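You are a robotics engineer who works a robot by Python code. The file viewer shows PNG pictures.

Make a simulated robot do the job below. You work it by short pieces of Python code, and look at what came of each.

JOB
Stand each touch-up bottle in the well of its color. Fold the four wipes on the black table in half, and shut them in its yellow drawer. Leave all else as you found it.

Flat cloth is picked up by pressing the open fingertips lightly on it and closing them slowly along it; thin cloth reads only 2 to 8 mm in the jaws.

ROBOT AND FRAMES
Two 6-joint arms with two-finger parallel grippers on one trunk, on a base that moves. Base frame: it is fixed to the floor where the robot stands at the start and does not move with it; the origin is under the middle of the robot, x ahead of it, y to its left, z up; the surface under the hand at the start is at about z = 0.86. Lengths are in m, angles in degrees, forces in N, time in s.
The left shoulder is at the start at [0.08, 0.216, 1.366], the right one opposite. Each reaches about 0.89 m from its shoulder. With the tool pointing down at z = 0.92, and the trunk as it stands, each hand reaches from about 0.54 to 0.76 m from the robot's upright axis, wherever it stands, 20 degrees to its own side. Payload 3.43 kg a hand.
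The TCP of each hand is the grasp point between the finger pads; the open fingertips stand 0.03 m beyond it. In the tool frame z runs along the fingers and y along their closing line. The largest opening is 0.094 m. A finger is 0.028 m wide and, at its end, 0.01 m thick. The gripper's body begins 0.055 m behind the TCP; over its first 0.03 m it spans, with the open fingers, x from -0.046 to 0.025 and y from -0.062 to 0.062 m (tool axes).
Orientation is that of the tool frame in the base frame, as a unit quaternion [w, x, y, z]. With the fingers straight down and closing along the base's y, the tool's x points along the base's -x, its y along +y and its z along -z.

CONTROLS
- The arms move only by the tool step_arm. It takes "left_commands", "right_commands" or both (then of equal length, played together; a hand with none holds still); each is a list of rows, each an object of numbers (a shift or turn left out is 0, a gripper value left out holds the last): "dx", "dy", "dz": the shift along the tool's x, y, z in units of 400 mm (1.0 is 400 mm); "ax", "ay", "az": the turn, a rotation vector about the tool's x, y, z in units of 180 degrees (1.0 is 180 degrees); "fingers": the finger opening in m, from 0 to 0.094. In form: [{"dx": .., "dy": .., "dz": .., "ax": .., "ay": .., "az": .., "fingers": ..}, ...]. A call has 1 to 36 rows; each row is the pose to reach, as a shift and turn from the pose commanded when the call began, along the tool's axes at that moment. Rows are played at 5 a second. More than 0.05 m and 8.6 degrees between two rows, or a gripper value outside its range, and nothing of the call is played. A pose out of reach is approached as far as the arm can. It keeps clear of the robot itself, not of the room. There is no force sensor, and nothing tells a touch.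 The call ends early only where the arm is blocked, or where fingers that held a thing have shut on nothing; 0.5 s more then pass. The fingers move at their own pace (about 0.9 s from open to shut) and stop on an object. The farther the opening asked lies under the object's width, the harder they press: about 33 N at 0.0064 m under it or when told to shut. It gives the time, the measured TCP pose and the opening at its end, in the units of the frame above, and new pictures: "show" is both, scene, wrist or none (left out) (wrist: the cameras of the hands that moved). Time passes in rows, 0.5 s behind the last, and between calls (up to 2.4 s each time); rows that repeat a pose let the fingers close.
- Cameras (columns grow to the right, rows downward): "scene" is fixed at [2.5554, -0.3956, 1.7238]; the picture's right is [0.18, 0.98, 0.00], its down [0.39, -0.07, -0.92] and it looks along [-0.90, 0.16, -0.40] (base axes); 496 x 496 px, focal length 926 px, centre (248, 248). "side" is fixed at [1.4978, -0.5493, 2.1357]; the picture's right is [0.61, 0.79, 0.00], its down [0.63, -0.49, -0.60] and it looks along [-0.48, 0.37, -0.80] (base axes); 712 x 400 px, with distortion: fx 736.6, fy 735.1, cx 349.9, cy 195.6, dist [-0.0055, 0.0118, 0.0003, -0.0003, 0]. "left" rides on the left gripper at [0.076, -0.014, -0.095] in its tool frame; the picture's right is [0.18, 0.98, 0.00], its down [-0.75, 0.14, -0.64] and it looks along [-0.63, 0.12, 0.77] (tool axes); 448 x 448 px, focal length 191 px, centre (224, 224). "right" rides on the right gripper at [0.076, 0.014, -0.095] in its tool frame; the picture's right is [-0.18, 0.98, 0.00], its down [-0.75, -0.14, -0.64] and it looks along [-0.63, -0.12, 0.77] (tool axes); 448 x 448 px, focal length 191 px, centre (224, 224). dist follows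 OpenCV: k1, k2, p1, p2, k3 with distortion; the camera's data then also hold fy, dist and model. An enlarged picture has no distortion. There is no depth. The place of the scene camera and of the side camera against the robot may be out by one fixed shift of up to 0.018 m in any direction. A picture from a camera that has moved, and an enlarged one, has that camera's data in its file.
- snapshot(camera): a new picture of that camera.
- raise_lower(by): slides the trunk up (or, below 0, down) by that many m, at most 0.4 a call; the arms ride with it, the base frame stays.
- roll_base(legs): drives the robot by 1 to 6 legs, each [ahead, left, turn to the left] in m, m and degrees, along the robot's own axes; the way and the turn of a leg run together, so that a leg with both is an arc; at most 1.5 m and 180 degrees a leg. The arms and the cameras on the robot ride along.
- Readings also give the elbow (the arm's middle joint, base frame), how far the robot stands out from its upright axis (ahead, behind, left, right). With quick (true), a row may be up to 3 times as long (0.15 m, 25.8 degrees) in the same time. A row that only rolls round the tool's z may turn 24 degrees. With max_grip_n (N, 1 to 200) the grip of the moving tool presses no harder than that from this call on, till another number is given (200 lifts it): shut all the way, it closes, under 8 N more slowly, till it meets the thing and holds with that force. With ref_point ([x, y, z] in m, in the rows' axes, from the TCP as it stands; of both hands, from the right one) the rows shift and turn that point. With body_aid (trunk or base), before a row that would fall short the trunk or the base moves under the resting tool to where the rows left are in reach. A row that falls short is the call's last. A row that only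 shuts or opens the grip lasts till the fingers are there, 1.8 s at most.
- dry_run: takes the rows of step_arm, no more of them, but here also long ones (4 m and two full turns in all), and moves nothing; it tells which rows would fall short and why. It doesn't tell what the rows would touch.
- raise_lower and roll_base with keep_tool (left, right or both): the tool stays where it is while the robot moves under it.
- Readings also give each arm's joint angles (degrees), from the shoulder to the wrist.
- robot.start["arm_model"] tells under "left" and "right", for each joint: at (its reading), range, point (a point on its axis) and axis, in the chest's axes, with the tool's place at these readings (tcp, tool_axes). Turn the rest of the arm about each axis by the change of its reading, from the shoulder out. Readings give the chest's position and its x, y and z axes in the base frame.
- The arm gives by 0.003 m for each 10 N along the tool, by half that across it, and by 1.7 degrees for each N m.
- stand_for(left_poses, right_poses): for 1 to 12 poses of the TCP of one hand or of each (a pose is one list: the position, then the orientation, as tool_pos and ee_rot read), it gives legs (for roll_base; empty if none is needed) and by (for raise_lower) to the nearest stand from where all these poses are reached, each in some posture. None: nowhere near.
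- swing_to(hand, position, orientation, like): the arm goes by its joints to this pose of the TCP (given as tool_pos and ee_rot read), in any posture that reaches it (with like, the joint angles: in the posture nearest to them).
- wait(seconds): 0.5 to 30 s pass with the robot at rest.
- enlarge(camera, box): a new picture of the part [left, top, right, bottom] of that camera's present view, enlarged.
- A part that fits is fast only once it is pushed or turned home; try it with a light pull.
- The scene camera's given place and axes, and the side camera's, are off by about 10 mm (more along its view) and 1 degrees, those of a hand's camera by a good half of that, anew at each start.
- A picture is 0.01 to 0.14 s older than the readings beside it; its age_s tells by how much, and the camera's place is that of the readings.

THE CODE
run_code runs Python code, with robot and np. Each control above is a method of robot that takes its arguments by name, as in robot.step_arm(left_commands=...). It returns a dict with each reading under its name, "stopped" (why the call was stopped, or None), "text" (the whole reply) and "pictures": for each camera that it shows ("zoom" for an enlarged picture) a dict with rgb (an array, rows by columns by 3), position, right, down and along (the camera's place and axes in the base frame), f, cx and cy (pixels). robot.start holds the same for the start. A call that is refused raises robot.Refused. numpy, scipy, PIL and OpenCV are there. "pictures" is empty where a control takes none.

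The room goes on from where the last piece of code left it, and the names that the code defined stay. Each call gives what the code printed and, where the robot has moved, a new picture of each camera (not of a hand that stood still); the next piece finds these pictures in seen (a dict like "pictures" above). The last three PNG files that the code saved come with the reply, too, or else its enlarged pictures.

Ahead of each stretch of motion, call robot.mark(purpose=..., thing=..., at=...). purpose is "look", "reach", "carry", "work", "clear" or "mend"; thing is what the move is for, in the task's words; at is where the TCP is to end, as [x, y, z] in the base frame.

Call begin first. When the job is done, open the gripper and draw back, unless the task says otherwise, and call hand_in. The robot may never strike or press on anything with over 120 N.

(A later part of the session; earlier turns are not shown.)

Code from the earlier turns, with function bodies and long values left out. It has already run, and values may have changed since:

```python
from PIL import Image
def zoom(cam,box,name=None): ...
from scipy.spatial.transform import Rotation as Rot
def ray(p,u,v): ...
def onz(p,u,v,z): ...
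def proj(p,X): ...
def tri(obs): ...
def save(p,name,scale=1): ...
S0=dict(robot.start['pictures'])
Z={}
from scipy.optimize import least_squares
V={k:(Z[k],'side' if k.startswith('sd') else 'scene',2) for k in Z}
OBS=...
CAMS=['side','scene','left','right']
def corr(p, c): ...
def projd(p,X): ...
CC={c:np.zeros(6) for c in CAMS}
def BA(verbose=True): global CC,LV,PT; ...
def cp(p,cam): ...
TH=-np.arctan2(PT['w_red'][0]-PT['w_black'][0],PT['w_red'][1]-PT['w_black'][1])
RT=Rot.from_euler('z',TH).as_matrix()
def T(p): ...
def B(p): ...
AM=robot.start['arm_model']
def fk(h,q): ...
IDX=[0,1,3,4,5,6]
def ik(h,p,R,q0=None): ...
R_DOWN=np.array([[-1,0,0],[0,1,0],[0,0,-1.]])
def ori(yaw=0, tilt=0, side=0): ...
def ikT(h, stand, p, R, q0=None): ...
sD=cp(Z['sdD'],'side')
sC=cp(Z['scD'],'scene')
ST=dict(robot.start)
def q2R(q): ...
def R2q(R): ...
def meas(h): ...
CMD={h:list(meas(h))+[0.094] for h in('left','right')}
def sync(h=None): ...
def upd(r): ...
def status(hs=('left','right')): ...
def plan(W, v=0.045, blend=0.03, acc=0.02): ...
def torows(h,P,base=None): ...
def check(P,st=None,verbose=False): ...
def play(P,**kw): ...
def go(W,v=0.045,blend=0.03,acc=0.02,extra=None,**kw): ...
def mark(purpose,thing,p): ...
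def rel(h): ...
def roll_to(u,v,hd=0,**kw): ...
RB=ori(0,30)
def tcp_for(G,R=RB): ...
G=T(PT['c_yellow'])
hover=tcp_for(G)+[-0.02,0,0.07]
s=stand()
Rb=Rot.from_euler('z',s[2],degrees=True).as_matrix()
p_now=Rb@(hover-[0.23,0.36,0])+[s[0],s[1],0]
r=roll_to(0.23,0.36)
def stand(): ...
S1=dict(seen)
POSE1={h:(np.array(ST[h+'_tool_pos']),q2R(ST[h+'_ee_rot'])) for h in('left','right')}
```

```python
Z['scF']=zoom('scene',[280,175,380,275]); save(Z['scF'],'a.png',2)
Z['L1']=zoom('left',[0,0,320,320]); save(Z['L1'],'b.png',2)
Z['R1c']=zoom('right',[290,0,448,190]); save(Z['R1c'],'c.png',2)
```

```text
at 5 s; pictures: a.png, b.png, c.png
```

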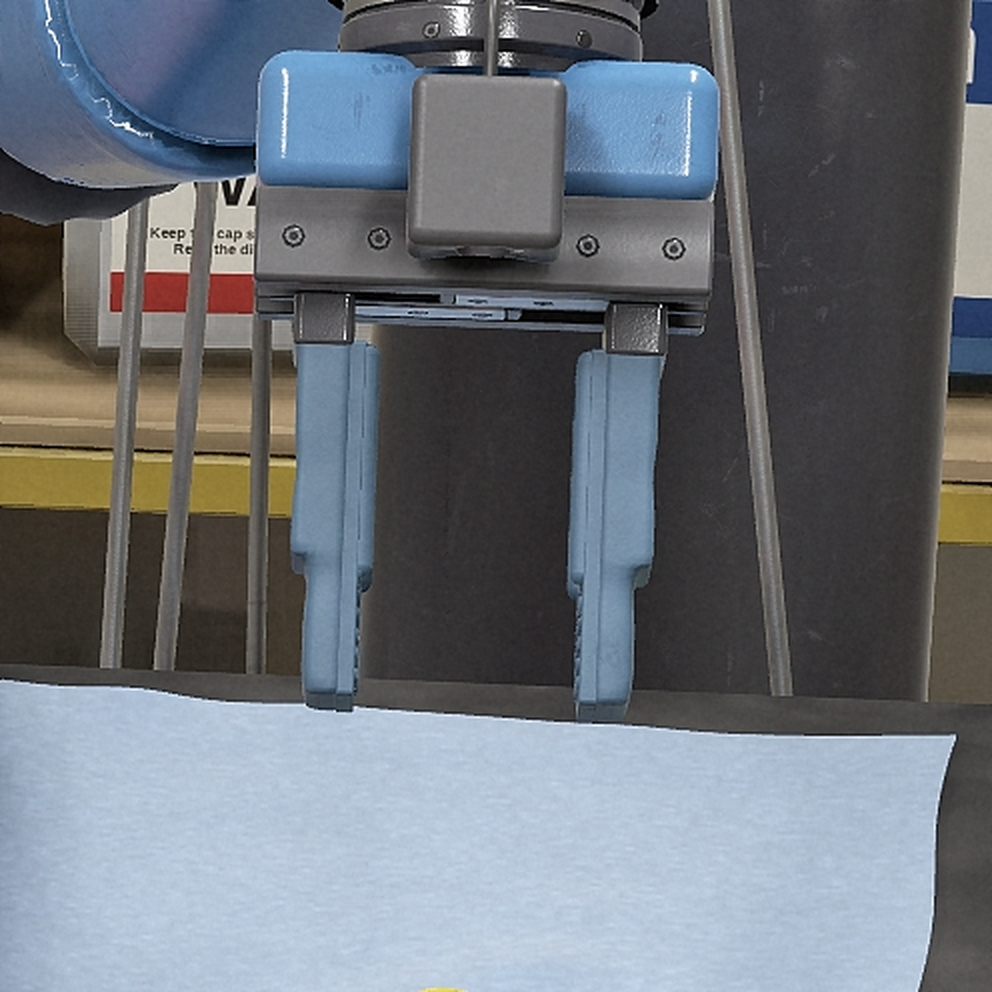

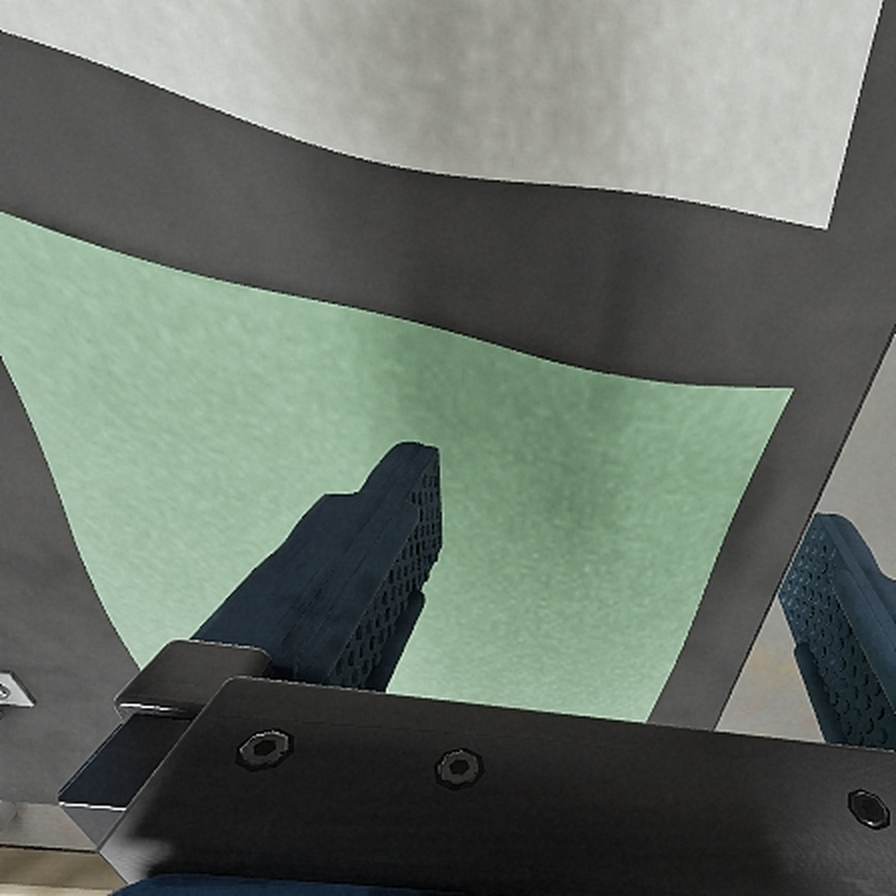

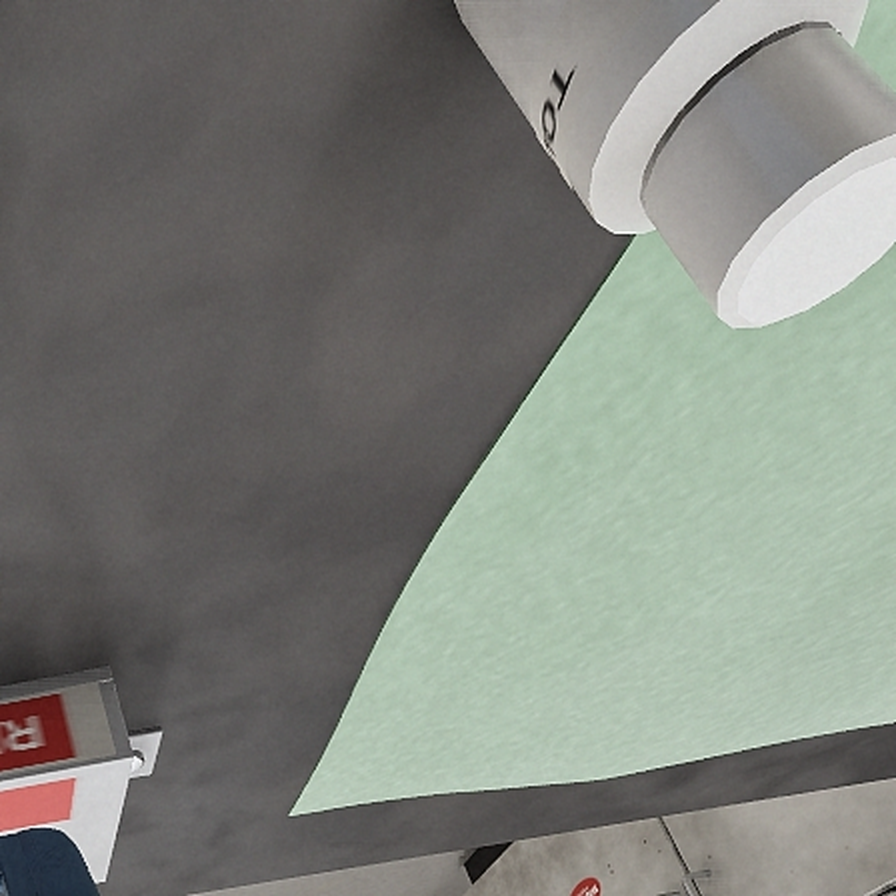

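```python
V.update(R1a=(Z['R1a'],'right',2.5),R1b=(Z['R1b'],'right',2.5),R1c=(Z['R1c'],'right',2),sdE=(Z['sdE'],'side',2),scF=(Z['scF'],'scene',2),L1=(Z['L1'],'left',2),R1=(S1['right'],'right',1))
def add(n,**k): OBS.setdefault(n,{}).update(k)
add('c_purple',R1a=(612,617));add('c_black',R1a=(1066,839),R1b=(101,751));add('c_yellow',R1b=(440,515),sdE=(665,749));add('c_white',sdE=(1026,459))
add('w_black',R1a=(183,1005));add('w_white',R1a=(374,972));add('w_purple',R1a=(572,937));add('w_blue',R1a=(778,902));add('w_green',R1a=(991,864));add('w_orange',R1b=(439,703))
add('r_nl',R1b=(830,534));add('r_fl',R1b=(798,689));add('t_green_fr',R1b=(1027,607),R1c=(289,816))
add('t_green_nr',sdE=(1108,551));add('t_blue_fl',sdE=(840,556));add('t_blue_fr',sdE=(26,783));add('t_blue_nl',scF=(956,735))
add('t_white_fl',L1=(828,229),sd2=(1117,283));add('t_green_nl',L1=(794,389),sd2=(1144,308))
POSE0={h:(np.array(robot.start[h+'_tool_pos']),q2R(robot.start[h+'_ee_rot'])) for h in('left','right')}
# tool-fixed features: (view, pose, kind, sx, sy, gap, pixel)
TO=[]
for u,k,sy in [((479,284),'sa',-1),((545,263),'sb',-1),((766,194),'sa',1)]: TO.append(('sdE',POSE1['right'],k,-1,sy,0,u))
for u,k,sy in [((293,236),'sa',-1),((379,238),'sb',-1),((588,245),'sb',1),((673,247),'sa',1)]: TO.append(('scF',POSE1['right'],k,-1,sy,0,u))
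for u,k,sy in [((48,356),'sa',-1),((116,350),'sb',-1),((306,335),'sb',1),((398,328),'sa',1)]: TO.append(('R0',POSE0['right'],k,1,sy,0,u))
for u,k,sy in [((188,535),'sa',-1),((328,548),'sb',-1),((620,577),'sb',1),((726,587),'sa',1)]: TO.append(('L0',POSE0['left'],k,1,sy,0,u))
for u,k,sy in [((248,621),'sa',-1),((283,601),'sb',-1),((402,538),'sa',1)]: TO.append(('sdC',POSE0['right'],k,-1,sy,0,u))
for u,k,sy in [((1070,246),'sa',-1),((1102,230),'sb',-1)]: TO.append(('sdC',POSE0['left'],k,-1,sy,0,u))
g=0.045
TO+=[('sdE',POSE1['right'],'f',-1,-1,g,(582,591)),('sdE',POSE1['right'],'f',-1,1,g,(749,534)),('sdE',POSE1['right'],'f',1,1,g,(708,503)),
('scF',POSE1['right'],'f',-1,-1,g,(352,694)),('scF',POSE1['right'],'f',-1,1,g,(580,701)),
('R1b',POSE1['right'],'f',1,-1,g,(229,712)),('R1b',POSE1['right'],'f',1,1,g,(656,637)),
('L0',POSE0['left'],'f',1,-1,.094,(311,319)),('L0',POSE0['left'],'f',1,1,.094,(583,367)),('R0',POSE0['right'],'f',1,-1,.094,(148,197)),('R0',POSE0['right'],'f',1,1,.094,(298,170))]
GP=np.array([0.023,0.045,0.025,-0.068,0.012,0.03,0.0])
def BA(verbose=True):
    global CC,PT,LV,GP
    names=list(OBS);X0=[]
    for n in names:
        X0.append(PT[n] if n in PT else tri([(corr(V[v][0],CC[V[v][1]]),u[0]/V[v][2],u[1]/V[v][2]) for v,u in OBS[n].items()])[0])
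    x0=np.concatenate([np.concatenate([CC[c] for c in CAMS]),LV,GP,np.ravel(X0)])
    def res(x,det=False):
        cc={c:x[6*i:6*i+6] for i,c in enumerate(CAMS)};lv=x[24:27];gp=x[27:34];P=x[34:].reshape(-1,3)
        pv={v:corr(V[v][0],cc[V[v][1]]) for v in V}
        r=[];D=[]
        def ob(n,v,X,u,mm):
            e=projd(pv[v],X)*V[v][2]-np.array(u)
            s=np.hypot(1.2,mm*1e-3*pv[v]['f']*V[v][2]/((X-pv[v]['position'])@pv[v]['along']))
            r.extend(e/s);D.append((n,v,e,s))
        for n,X in zip(names,P):
            for v,u in OBS[n].items(): ob(n,v,X,u,0.4 if V[v][1] in('left','right') else 0.15)
            if n.startswith('t_'): r.append((X[2]-lv[0])/0.001)
            if n.startswith('w_') or n.startswith('r_'): r.append((X[2]-lv[1])/0.0003)
            if n.startswith('c_'): r.append((X[2]-lv[2])/0.0003)
        for v,(p,R),k,sx,sy,gap,u in TO:
            X={'sa':[sx*gp[0],sy*gp[1],gp[3]],'sb':[sx*gp[0],sy*gp[2],gp[3]],'f':[sx*gp[4],sy*(gap/2+gp[6]),gp[5]]}[k]
            ob(k,v,p+R@X,u,0.3 if V[v][1] in('left','right') else 0.7)
        for c in CAMS:
            fx=c in('side','scene')
            r+=list(cc[c][:3]/(0.014 if fx else 0.004))+list(cc[c][3:]/np.radians(0.8 if fx else 0.5))
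        r+=[(lv[0]-0.86)/0.01,(gp[5]-0.03)/0.001,(gp[4]-0.013)/0.002,gp[6]/0.001]
        return D if det else np.array(r)
    s=least_squares(res,x0,loss='soft_l1',f_scale=2.0,x_scale='jac')
    x=s.x;CC={c:x[6*i:6*i+6] for i,c in enumerate(CAMS)};LV=x[24:27];GP=x[27:34];PT=dict(zip(names,x[34:].reshape(-1,3)))
    if verbose:
        for c in CAMS: print(c,CC[c][:3]*1000,np.degrees(CC[c][3:]))
        print('levels',LV,'gp',GP,'cost',s.cost)
        for n,v,e,sg in res(x,True):
            if np.linalg.norm(e)>2.5*sg: print(' big',n,v,e,sg)
BA()
for n in PT: print(n,T(PT[n]))
```

```text
side [  3.3431   0.1354 -12.9049] [ 0.3157 -0.4025 -0.1171]
scene [ -1.2478  -2.6909 -23.2576] [ 1.0169  0.1475 -0.4232]
left [-0.6137  4.7754  2.3704] [-0.7404  0.3111  0.2617]
right [-0.3518 -4.4513 14.0831] [0.0143 0.4647 0.4781]
levels [0.8619 0.8966 0.9477] gp [ 0.0243  0.0395  0.0216 -0.0647  0.0135  0.0295  0.0012] cost 34.7581553959525
 big r_fl sdB [ 2.9884 -1.2437] 1.2415347863021102
c_orange [ 0.815  -0.064   0.9477]
c_blue [1.0394 0.0244 0.9477]
c_red [1.0503 0.2155 0.9477]
c_green [0.7873 0.1083 0.9477]
c_purple [0.8084 0.1995 0.9477]
c_black [0.8808 0.2276 0.9478]
c_yellow [0.8305 0.3067 0.9478]
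c_white [0.7771 0.4414 0.9477]
w_black [ 0.9701 -0.0862  0.8967]
w_white [ 0.9703 -0.0242  0.8967]
w_purple [0.9703 0.038  0.8966]
w_blue [0.9706 0.1    0.8966]
w_green [0.9705 0.162  0.8965]
w_yellow [0.9705 0.2241 0.8966]
w_orange [0.9705 0.2862 0.8966]
w_red [0.9705 0.3482 0.8966]
r_nr [ 0.9243 -0.1287  0.8967]
r_fr [ 0.9957 -0.1288  0.8966]
t_rfr [ 0.996  -0.1287  0.8615]
r_nl [0.9253 0.391  0.8966]
r_fl [0.9968 0.3907 0.8966]
t_rfl [0.9974 0.3911 0.8622]
t_pink_fr [ 0.7265 -0.1357  0.8621]
t_pink_nr [ 0.4549 -0.1366  0.8624]
t_pink_nl [0.45   0.1132 0.862 ]
t_blue_nr [0.446  0.1825 0.8624]
t_blue_nl [0.4585 0.4326 0.8614]
t_blue_fr [0.7181 0.1648 0.8621]
t_blue_fl [0.7307 0.415  0.8621]
t_white_nr [0.4525 0.4849 0.8616]
t_white_nl [0.4521 0.7358 0.8613]
t_green_nr [0.7582 0.4894 0.8617]
t_green_fr [1.0308 0.4767 0.8626]
t_white_fl [0.7244 0.733  0.8619]
t_green_nl [0.7668 0.7402 0.8615]
at 5 s; pictures: none, as the robot has not moved
```

```python
import inspect
SIG={'side':[.014,.014,.025],'scene':[.014,.014,.025],'left':[.006,.006,.013],'right':[.006,.006,.013]}
def BA(verbose=True):
    global CC,PT,LV,GP
    names=list(OBS);X0=[]
    for n in names:
        X0.append(PT[n] if n in PT else tri([(corr(V[v][0],CC[V[v][1]]),u[0]/V[v][2],u[1]/V[v][2]) for v,u in OBS[n].items()])[0])
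    x0=np.concatenate([np.concatenate([CC[c] for c in CAMS]),LV,GP,np.ravel(X0)])
    def res(x,det=False):
        cc={c:x[6*i:6*i+6] for i,c in enumerate(CAMS)};lv=x[24:27];gp=x[27:34];P=x[34:].reshape(-1,3)
        pv={v:corr(V[v][0],cc[V[v][1]]) for v in V}
        r=[];D=[]
        def ob(n,v,X,u,mm):
            e=projd(pv[v],X)*V[v][2]-np.array(u)
            s=np.hypot(1.2,mm*1e-3*pv[v]['f']*V[v][2]/((X-pv[v]['position'])@pv[v]['along']))
            r.extend(e/s);D.append((n,v,e,s))
        for n,X in zip(names,P):
            for v,u in OBS[n].items(): ob(n,v,X,u,0.4 if V[v][1] in('left','right') else 0.15)
            if n.startswith('t_'): r.append((X[2]-lv[0])/0.001)
            if n.startswith('w_') or n.startswith('r_'): r.append((X[2]-lv[1])/0.0003)
            if n.startswith('c_'): r.append((X[2]-lv[2])/0.0003)
        for v,(p,R),k,sx,sy,gap,u in TO:
            X={'sa':[sx*gp[0],sy*gp[1],gp[3]],'sb':[sx*gp[0],sy*gp[2],gp[3]],'f':[sx*gp[4],sy*(gap/2+gp[6]),gp[5]]}[k]
            ob(k,v,p+R@X,u,0.3 if V[v][1] in('left','right') else 0.7)
        for c in CAMS:
            r+=list(cc[c][:3]/SIG[c])+list(cc[c][3:]/np.radians(0.8 if c in('side','scene') else 0.5))
        r+=[(lv[0]-0.86)/0.01,(gp[5]-0.03)/0.001,(gp[4]-0.013)/0.002,gp[6]/0.001]
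        return D if det else np.array(r)
    s=least_squares(res,x0,loss='soft_l1',f_scale=2.0,x_scale='jac')
    x=s.x;CC={c:x[6*i:6*i+6] for i,c in enumerate(CAMS)};LV=x[24:27];GP=x[27:34];PT=dict(zip(names,x[34:].reshape(-1,3)))
    if verbose:
        for c in CAMS: print(c,CC[c][:3]*1000,np.degrees(CC[c][3:]))
        print('levels',LV,'gp',GP,'cost',s.cost)
        for n,v,e,sg in res(x,True):
            if np.linalg.norm(e)>2.5*sg: print(' big',n,v,e,sg)
BA()
for n in ['c_yellow','w_yellow','w_black','c_red']: print(n,T(PT[n]))
def gpose(c):
    G=T(PT['c_'+c]);G[2]=LV[2]-0.002;return tcp_for(G)
gp_=gpose('yellow');print(gp_)
mark('reach','yellow touch-up bottle',gp_)
go({'right':[(gp_+[-0.005,0,0.03],RB),(gp_,RB)]},v=[0.04,0.02])
status(['right'])
Z['R2']=zoom('right',[120,80,340,300]); save(Z['R2'],'a.png',2)
Z['sdF']=zoom('side',[350,140,490,245]); save(Z['sdF'],'b.png',2)
POSE2=(np.array(ST['right_tool_pos']),q2R(ST['right_ee_rot']))
```

```text
side [  3.6045   0.5772 -13.2266] [ 0.3209 -0.4115 -0.1144]
scene [ -1.2911  -2.2569 -23.8648] [ 1.0197  0.1467 -0.4225]
left [-0.6259  4.6038  2.6759] [-0.7314  0.3191  0.2677]
right [-0.3429 -4.6386 14.3742] [0.0181 0.46   0.4764]
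levels [0.8616 0.8963 0.9474] gp [ 0.0243  0.0395  0.0216 -0.0643  0.0134  0.0298  0.0012] cost 29.221538517674052
 big r_fl sdB [ 2.99   -1.2299] 1.2415128787198235
c_yellow [0.8307 0.3067 0.9475]
w_yellow [0.9707 0.2241 0.8963]
w_black [ 0.9703 -0.0863  0.8963]
c_red [1.0505 0.2155 0.9474]
[0.8232 0.3067 0.9584]
right [0.8239 0.3081 0.9579] err mm [ 0.7  1.4 -0.5] deg [0.1 0.1 0. ] gap 0.0454 [-21.4, 17.5, 0.0, 98.3, -10.3, -87.5, 18.9]
stand [ 0.2262  0.3632 -0.2494  1.3655] t 6.3
at 6 s; pictures: scene, right, side, a.png, b.png
```

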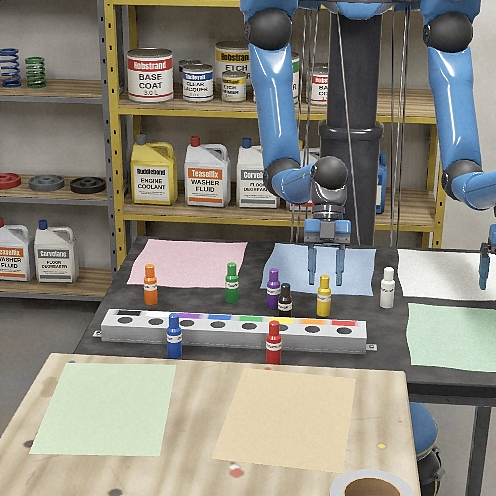

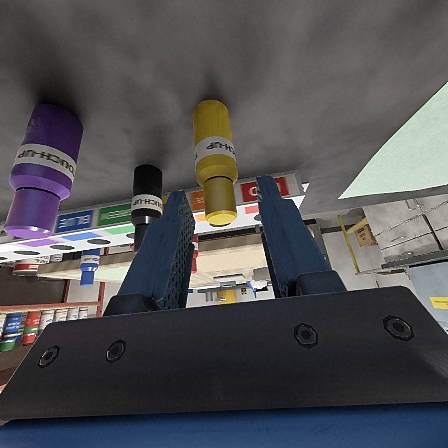

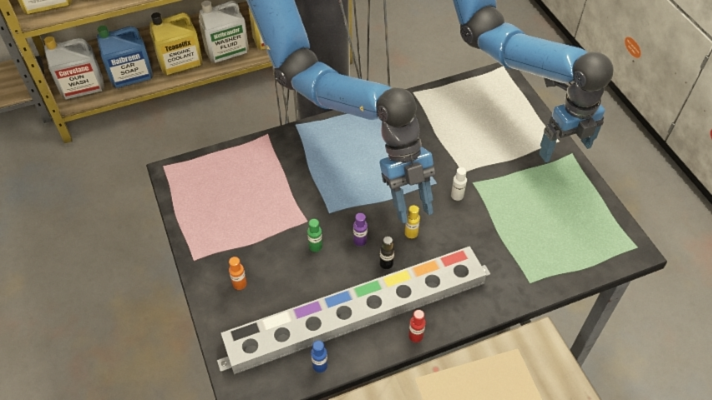

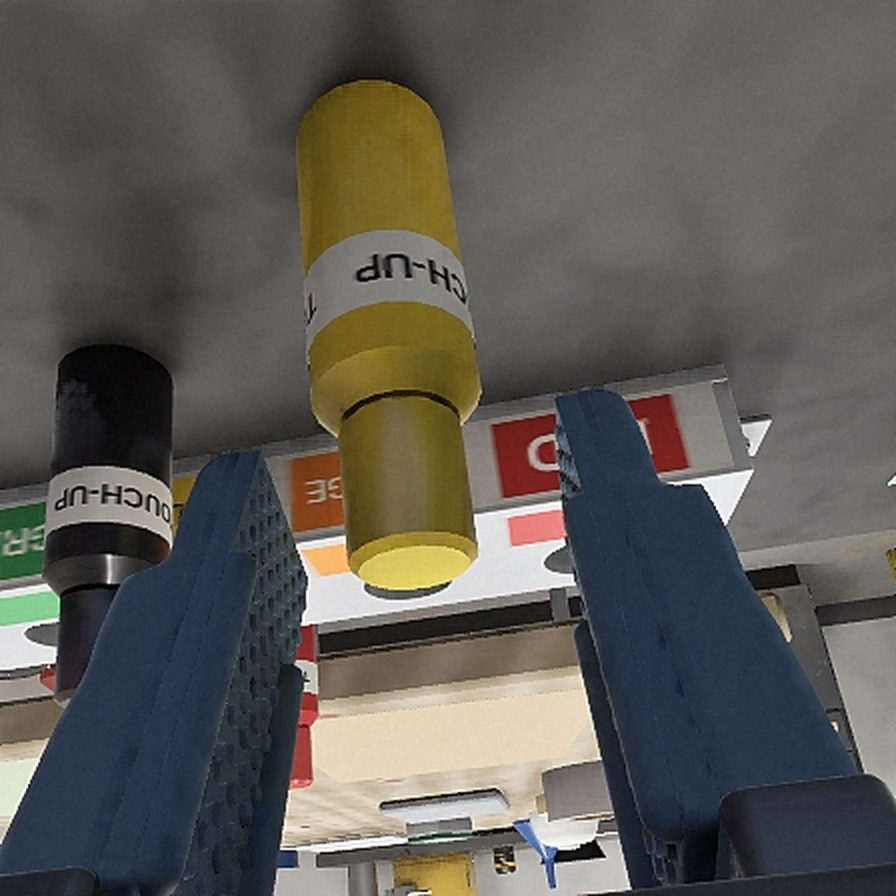

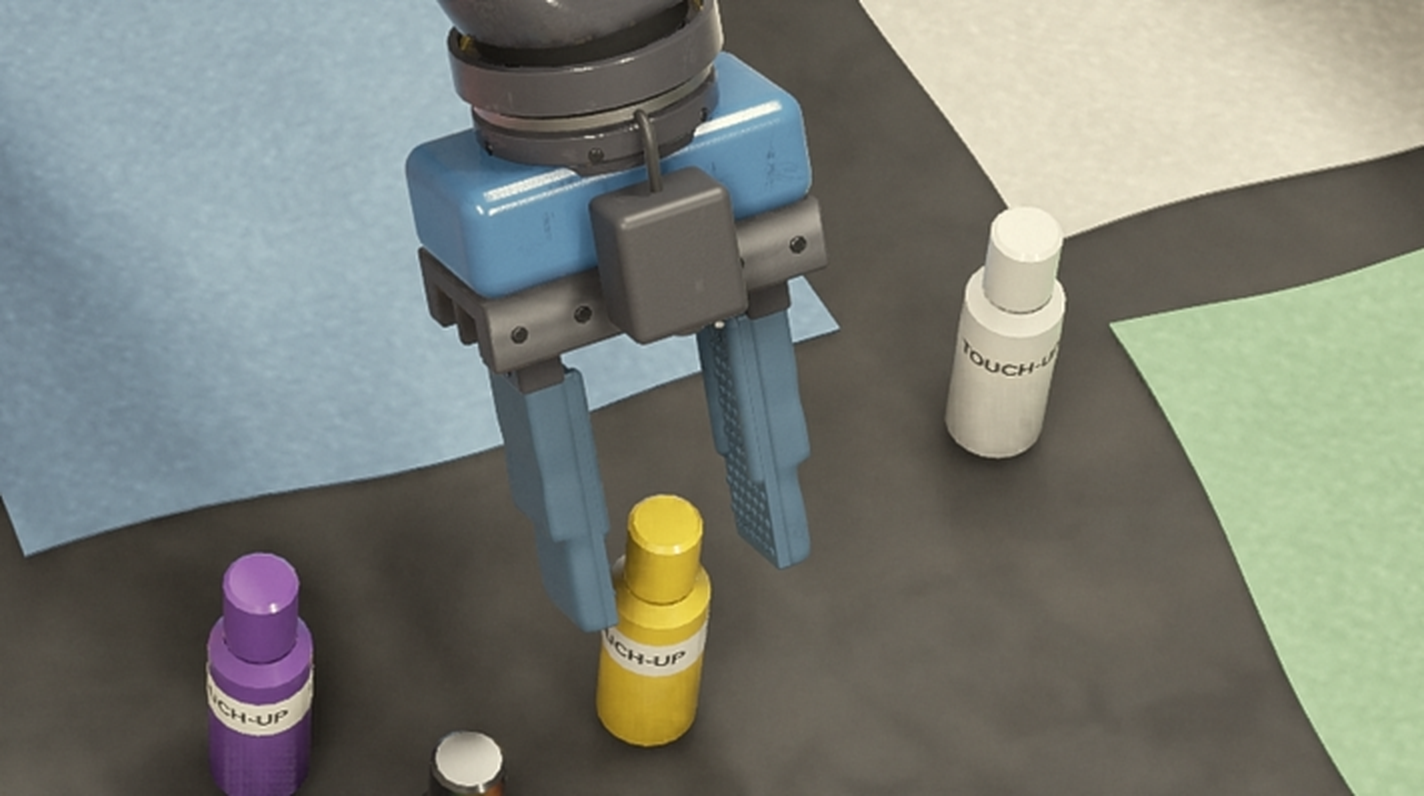

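```python
V.update(R2=(Z['R2'],'right',2),sdF=(Z['sdF'],'side',2))
print('pred',projd(cp(Z['R2'],'right'),PT['c_yellow'])*2)
add('c_yellow',R2=(413,568),sdF=(665,522));add('r_nl',R2=(754,468));add('c_purple',sdF=(261,580))
for u,k,sy in [((519,334),'sa',-1),((583,313),'sb',-1),((798,244),'sa',1)]: TO.append(('sdF',POSE2,k,-1,sy,0,u))
TO+=[('sdF',POSE2,'f',-1,-1,g,(617,624)),('sdF',POSE2,'f',-1,1,g,(780,566))]
BA()
for n in ['c_yellow','w_yellow']: print(n,T(PT[n]))
sync('right')
gp_=gpose('yellow');print(gp_,CMD['right'][0])
def wpose(c,gp,cap):
    W=T(PT['w_'+c]);return gp+np.r_[W[:2]-cap[:2],0]
mark('reach','yellow touch-up bottle',gp_)
play({'right':[(gp_,RB,0.0)]*5},max_grip_n=18)
status(['right'])
wp=wpose('yellow',meas('right')[0],T(PT['c_yellow']));print(wp)
mark('carry','yellow touch-up bottle',wp+[0,0,0.006])
go({'right':[(gp_+[0,0,0.10],RB),(wp+[0,0,0.10],RB),(wp+[0,0,0.043],RB)]},v=[0.04,0.045,0.03],blend=0.04)
status(['right'])
def around(cam,X,r):
    c=projd(cp(S0[cam],cam),B(X));W,H=(712,400) if cam=='side' else (496,496)
    return zoom(cam,[int(max(0,c[0]-r*W/H)),int(max(0,c[1]-r)),int(min(W,c[0]+r*W/H)),int(min(H,c[1]+r))])
Z['R3']=zoom('right',[120,40,340,260]); save(Z['R3'],'a.png',2)
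Z['sdG']=around('side',wp+[0,0,0.0],45); save(Z['sdG'],'b.png',2)
Z['scG']=around('scene',wp+[0,0,0.0],50); save(Z['scG'],'c.png',2)
POSE3=(np.array(ST['right_tool_pos']),q2R(ST['right_ee_rot']))
```

```text
pred [412.998  565.7781]
side [  3.3972   0.5924 -13.8433] [ 0.3218 -0.403  -0.1141]
scene [ -1.3913  -2.2227 -24.7717] [ 1.0239  0.1483 -0.4245]
left [-0.6343  4.6974  2.5525] [-0.7556  0.3248  0.2728]
right [-0.3544 -4.5333 14.2518] [0.0059 0.465  0.4914]
levels [0.8618 0.8964 0.9476] gp [ 0.0243  0.0395  0.0216 -0.0645  0.0134  0.0297  0.0012] cost 32.30825419374125
 big r_fl sdB [ 3.0179 -1.2502] 1.2414840264901021
c_yellow [0.8307 0.3067 0.9477]
w_yellow [0.9708 0.2241 0.8964]
[0.8232 0.3067 0.9586] [0.8239 0.3081 0.9579]
right [0.8231 0.3064 0.9586] err mm [-0.1 -0.4  0. ] deg [0.  0.1 0.2] gap 0.0192 [-21.1, 17.3, 0.0, 98.7, -10.2, -87.8, 18.7]
stand [ 0.2264  0.3633 -0.2494  1.3655] t 7.8
[0.9632 0.2237 0.9586]
right [0.962  0.2231 1.0017] err mm [-1.3 -0.6  0.1] deg [0.1 0.2 0.2] gap 0.0186 [-8.0, 37.5, 0.0, 73.5, -3.8, -81.4, 7.2]
stand [ 0.2265  0.3633 -0.2494  1.3655] t 10.6
at 11 s; pictures: scene, right, side, a.png, b.png, c.png
```

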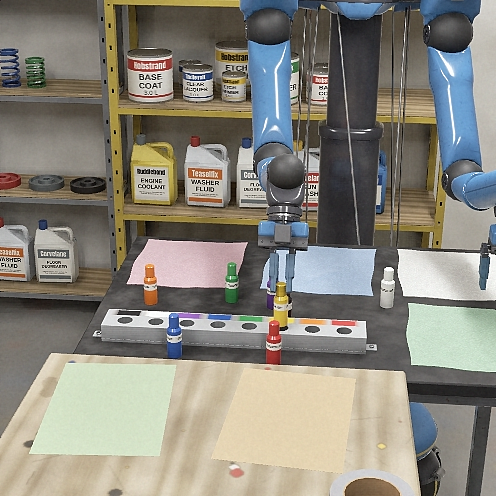

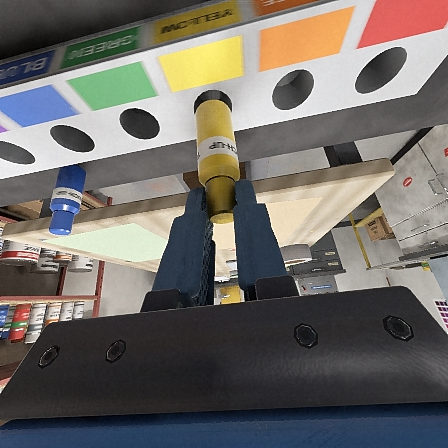

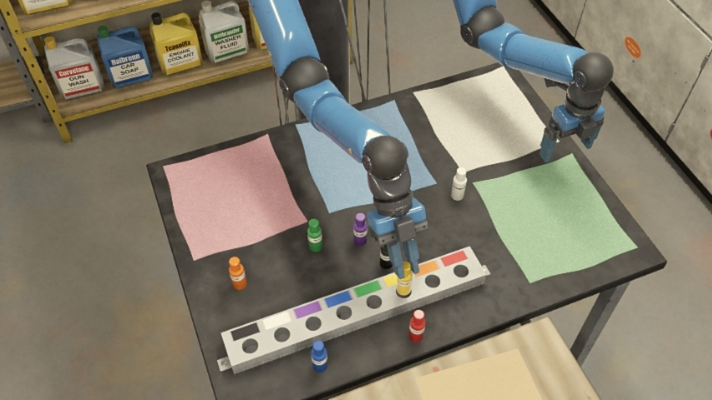

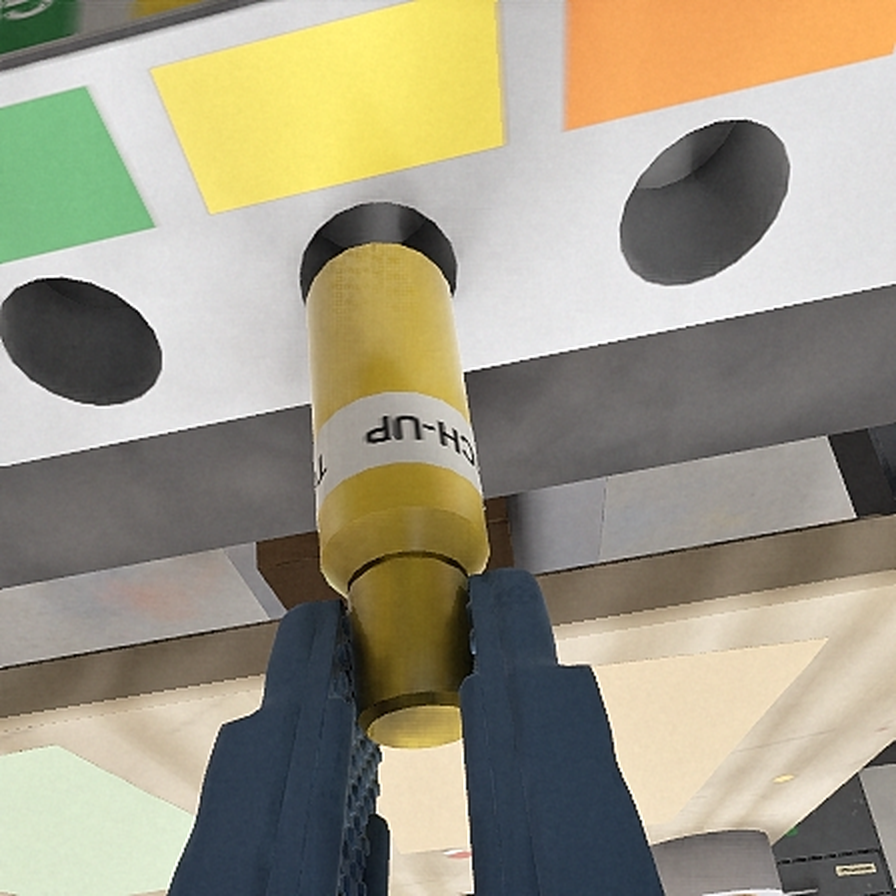

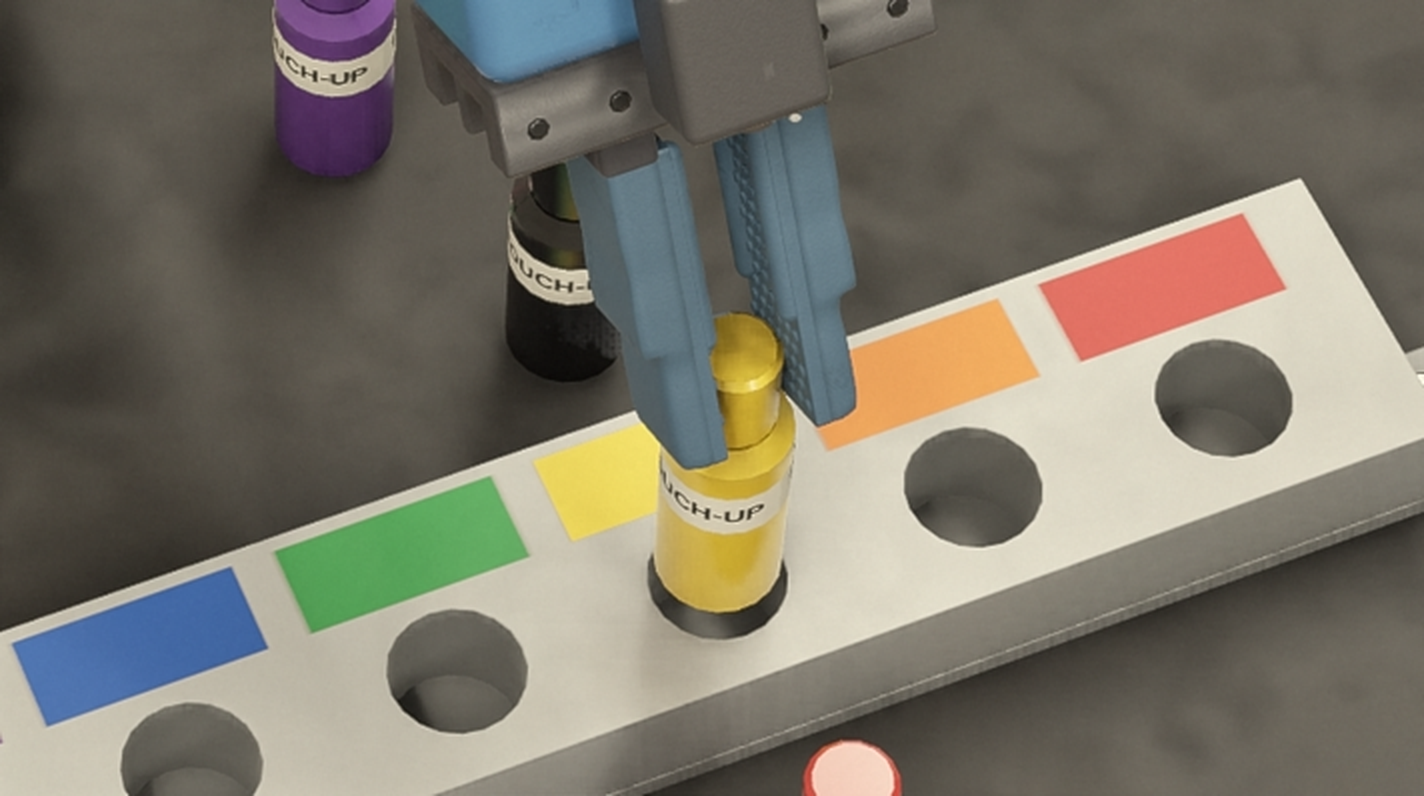

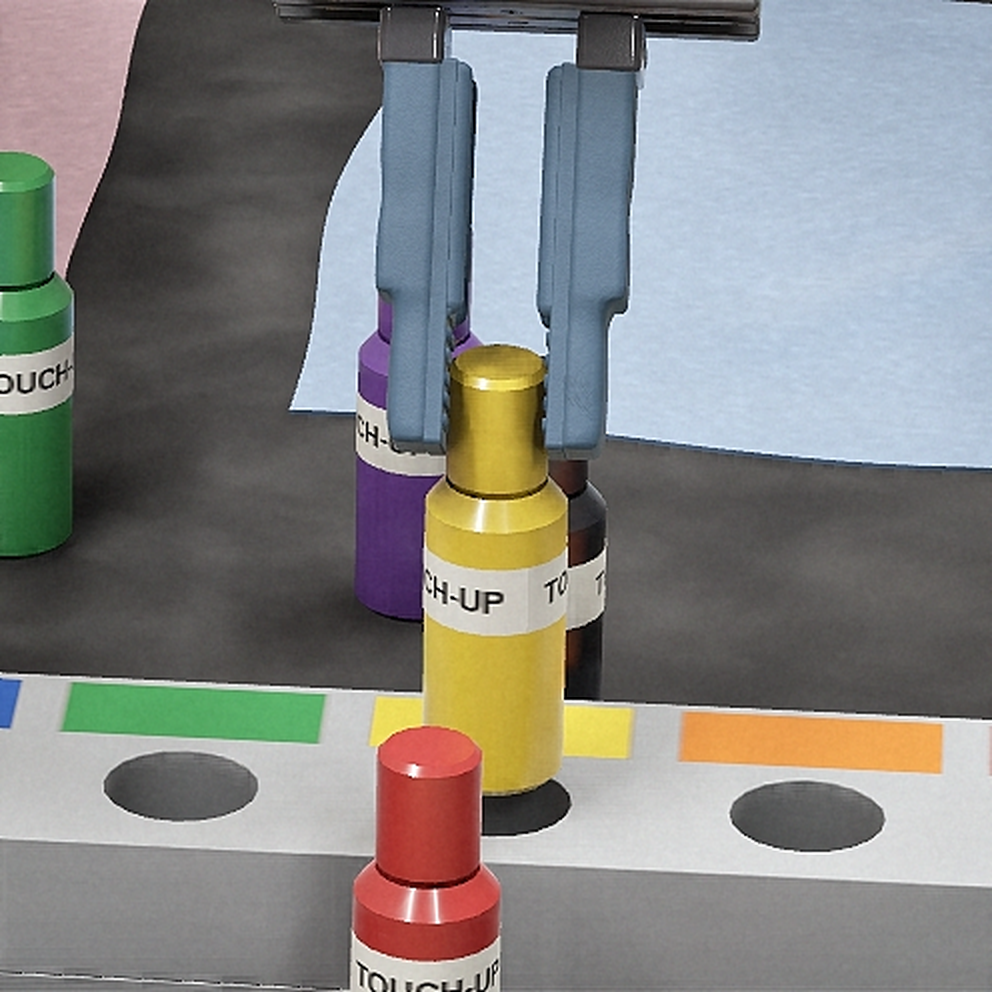

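```python
from PIL import ImageDraw
def circ(p,C,r,sc=2): return [tuple(projd(p,B(np.array(C)+[r*np.cos(a),r*np.sin(a),0]))*sc) for a in np.linspace(0,2*np.pi,49)]
def overlay(pic,cam,circles,name,crop=None,sc=2):
    p=cp(pic,cam);im=Image.fromarray(pic['rgb'].astype('uint8'));im=im.resize((im.width*sc,im.height*sc),Image.LANCZOS);d=ImageDraw.Draw(im)
    for C,r,col in circles: d.line(circ(p,C,r,sc),fill=col,width=1)
    if crop is not None:
        c=projd(p,B(crop[0]))*sc;im=im.crop((int(c[0]-crop[1]),int(c[1]-crop[1]),int(c[0]+crop[1]),int(c[1]+crop[1])))
    if name: im.save(name)
    return im
bb=T(PT['c_yellow'])*[1,1,0]+[0,0,LV[0]]+meas('right')[0]-gp_
print('bottom - well',bb-T(PT['w_yellow']))
cs=[(bb,0.0136,'red'),(T(PT['w_yellow']),0.015,'cyan'),(T(PT['w_green']),0.015,'cyan'),(T(PT['w_green'])-[0,0,0.03],0.015,'blue'),(T(PT['w_orange']),0.015,'cyan')]
overlay(Z['R3'],'right',cs,'a.png',(bb,450),4);overlay(Z['sdG'],'side',cs,'b.png',(bb,700),4);overlay(Z['scG'],'scene',cs,'c.png',(bb,400),4)
```

```text
bottom - well [-0.0014 -0.001   0.0085]
at 11 s; pictures: a.png, b.png, c.png
```

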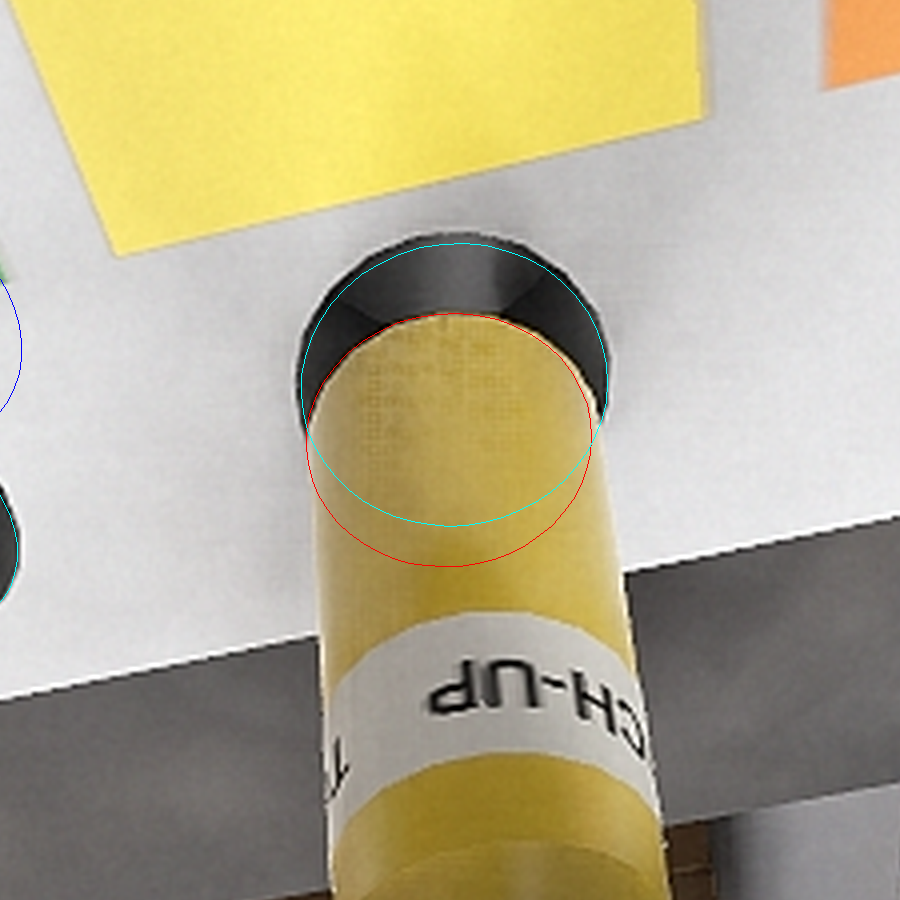

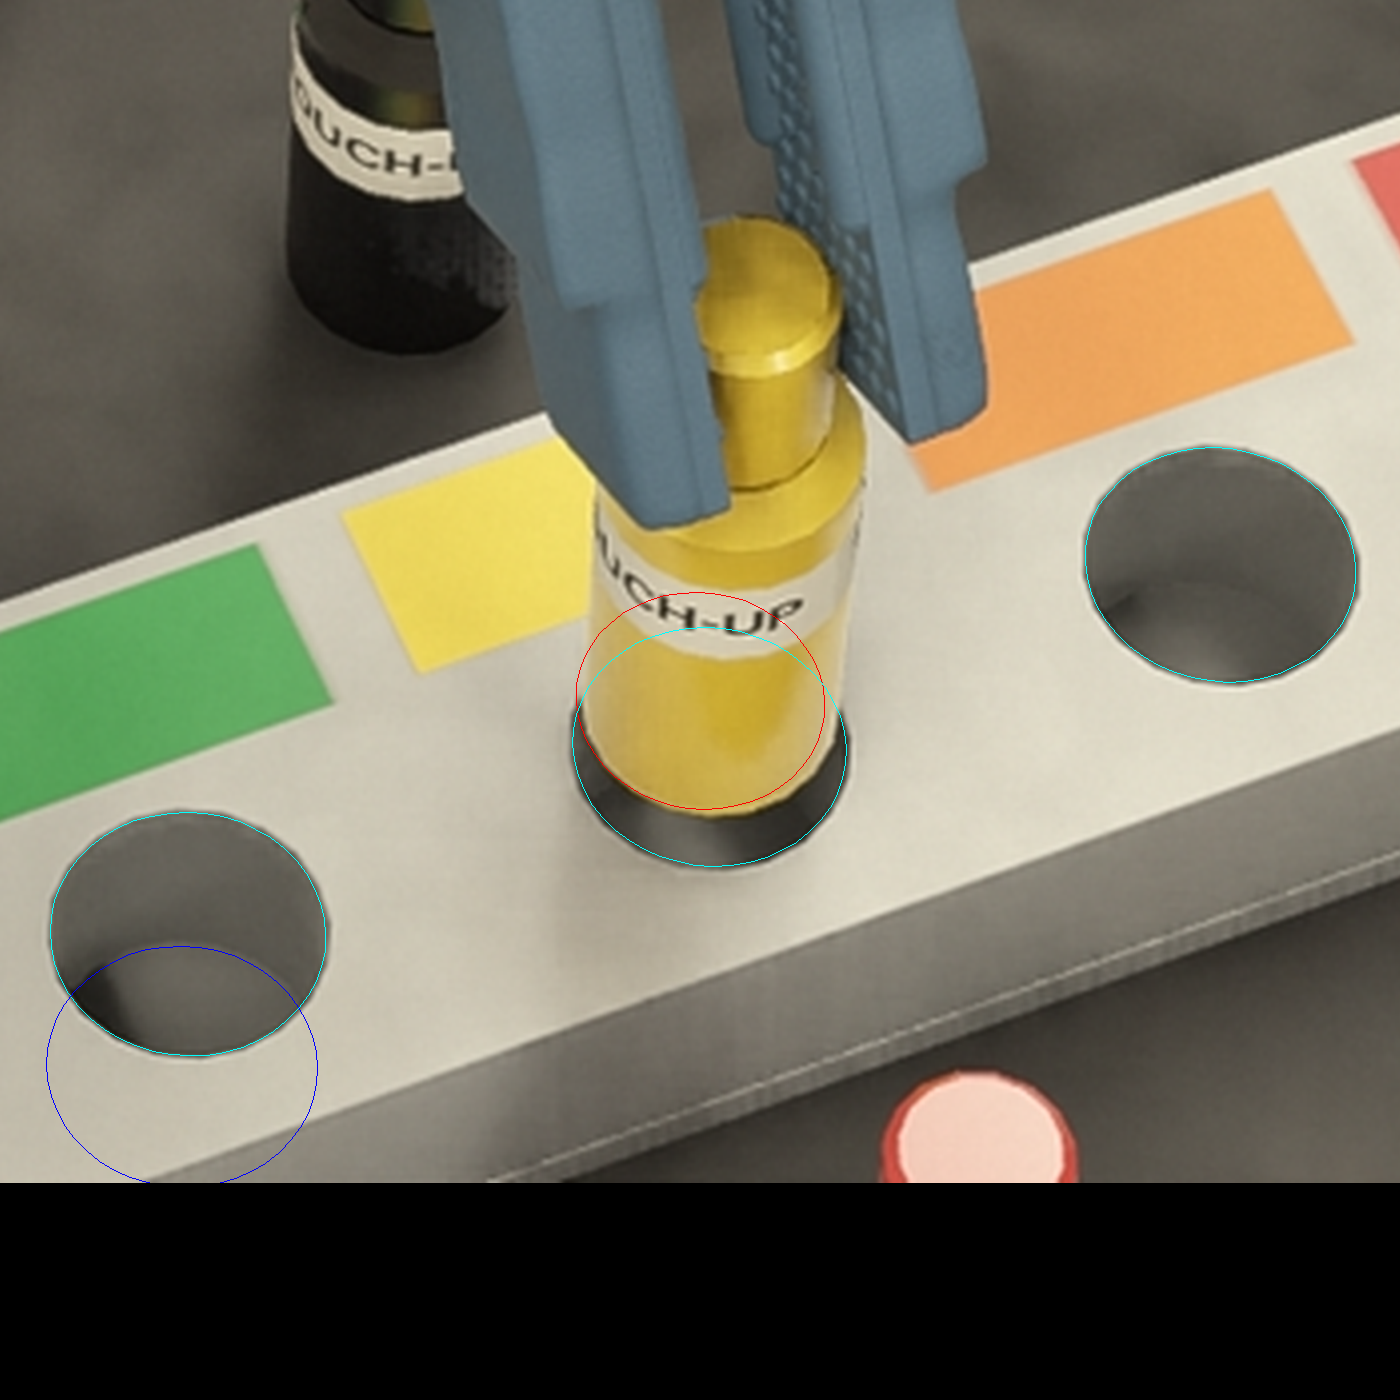

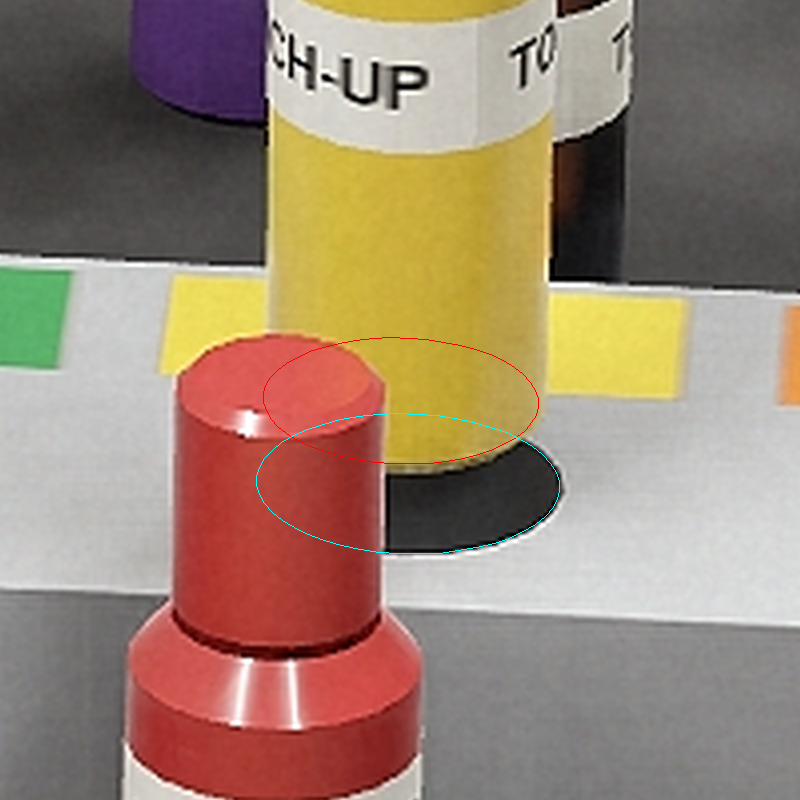

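```python
r=robot.snapshot(camera='right');print([k for k in r]);upd(r);status(['right'])
m=meas('right')[0];print(m-T(POSE3[0]))
c=CMD['right'][0]+[0.0006,0.0003,0]
dn=np.r_[c[:2],gp_[2]+0.0052]
P=plan({'right':[(c-[0,0,0.004],RB),(dn,RB)]},v=0.012,blend=0.002)
r=play(P);status(['right'])
def release_and_reach(cur,nxt):
    p=CMD['right'][0]
    mark('clear',cur+' touch-up bottle',p+[0,0,0.05])
    play({'right':[(p,RB,0.042)]*2})
    g_=gpose(nxt);mark('reach',nxt+' touch-up bottle',g_)
    go({'right':[(p+[0,0,0.06],RB,0.042),(g_+[0,0,0.06],RB,0.045),(g_,RB)]},v=[0.04,0.045,0.025],blend=0.03)
    status(['right']);return g_
print('insert err',meas('right')[0]-dn)
if abs(meas('right')[0][2]-dn[2])<0.002:
    gp_=release_and_reach('yellow','red')
    save(zoom('right',[120,80,340,300]),'a.png',2)
    save(around('side',gp_+[-0.03,0,-0.03],55),'b.png',2)
```

```text
['stopped', 'text', 'taken', 'pictures']
right [0.962  0.2231 1.0017] err mm [-1.3 -0.6  0.1] deg [0.1 0.2 0.2] gap 0.0186 [-8.0, 37.5, 0.0, 73.5, -3.8, -81.4, 7.2]
stand [ 0.2265  0.3633 -0.2494  1.3655] t 10.6
[0. 0. 0.]
right [0.9633 0.2232 0.9646] err mm [-0.6 -0.7  0.8] deg [0.  0.2 0. ] gap 0.0186 [-8.0, 36.4, 0.0, 68.7, -3.9, -75.5, 7.7]
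stand [ 0.2265  0.3632 -0.2494  1.3655] t 11.7
insert err [-0.0006 -0.0007  0.0008]
right [1.0429 0.2143 0.9589] err mm [-0.3 -1.1  0.3] deg [0.1 0.1 0. ] gap 0.0446 [-6.3, 57.3, 0.0, 27.8, -3.5, -55.3, 7.2]
stand [ 0.2269  0.3633 -0.2494  1.3655] t 14.5
at 15 s; pictures: scene, right, side, a.png, b.png
```

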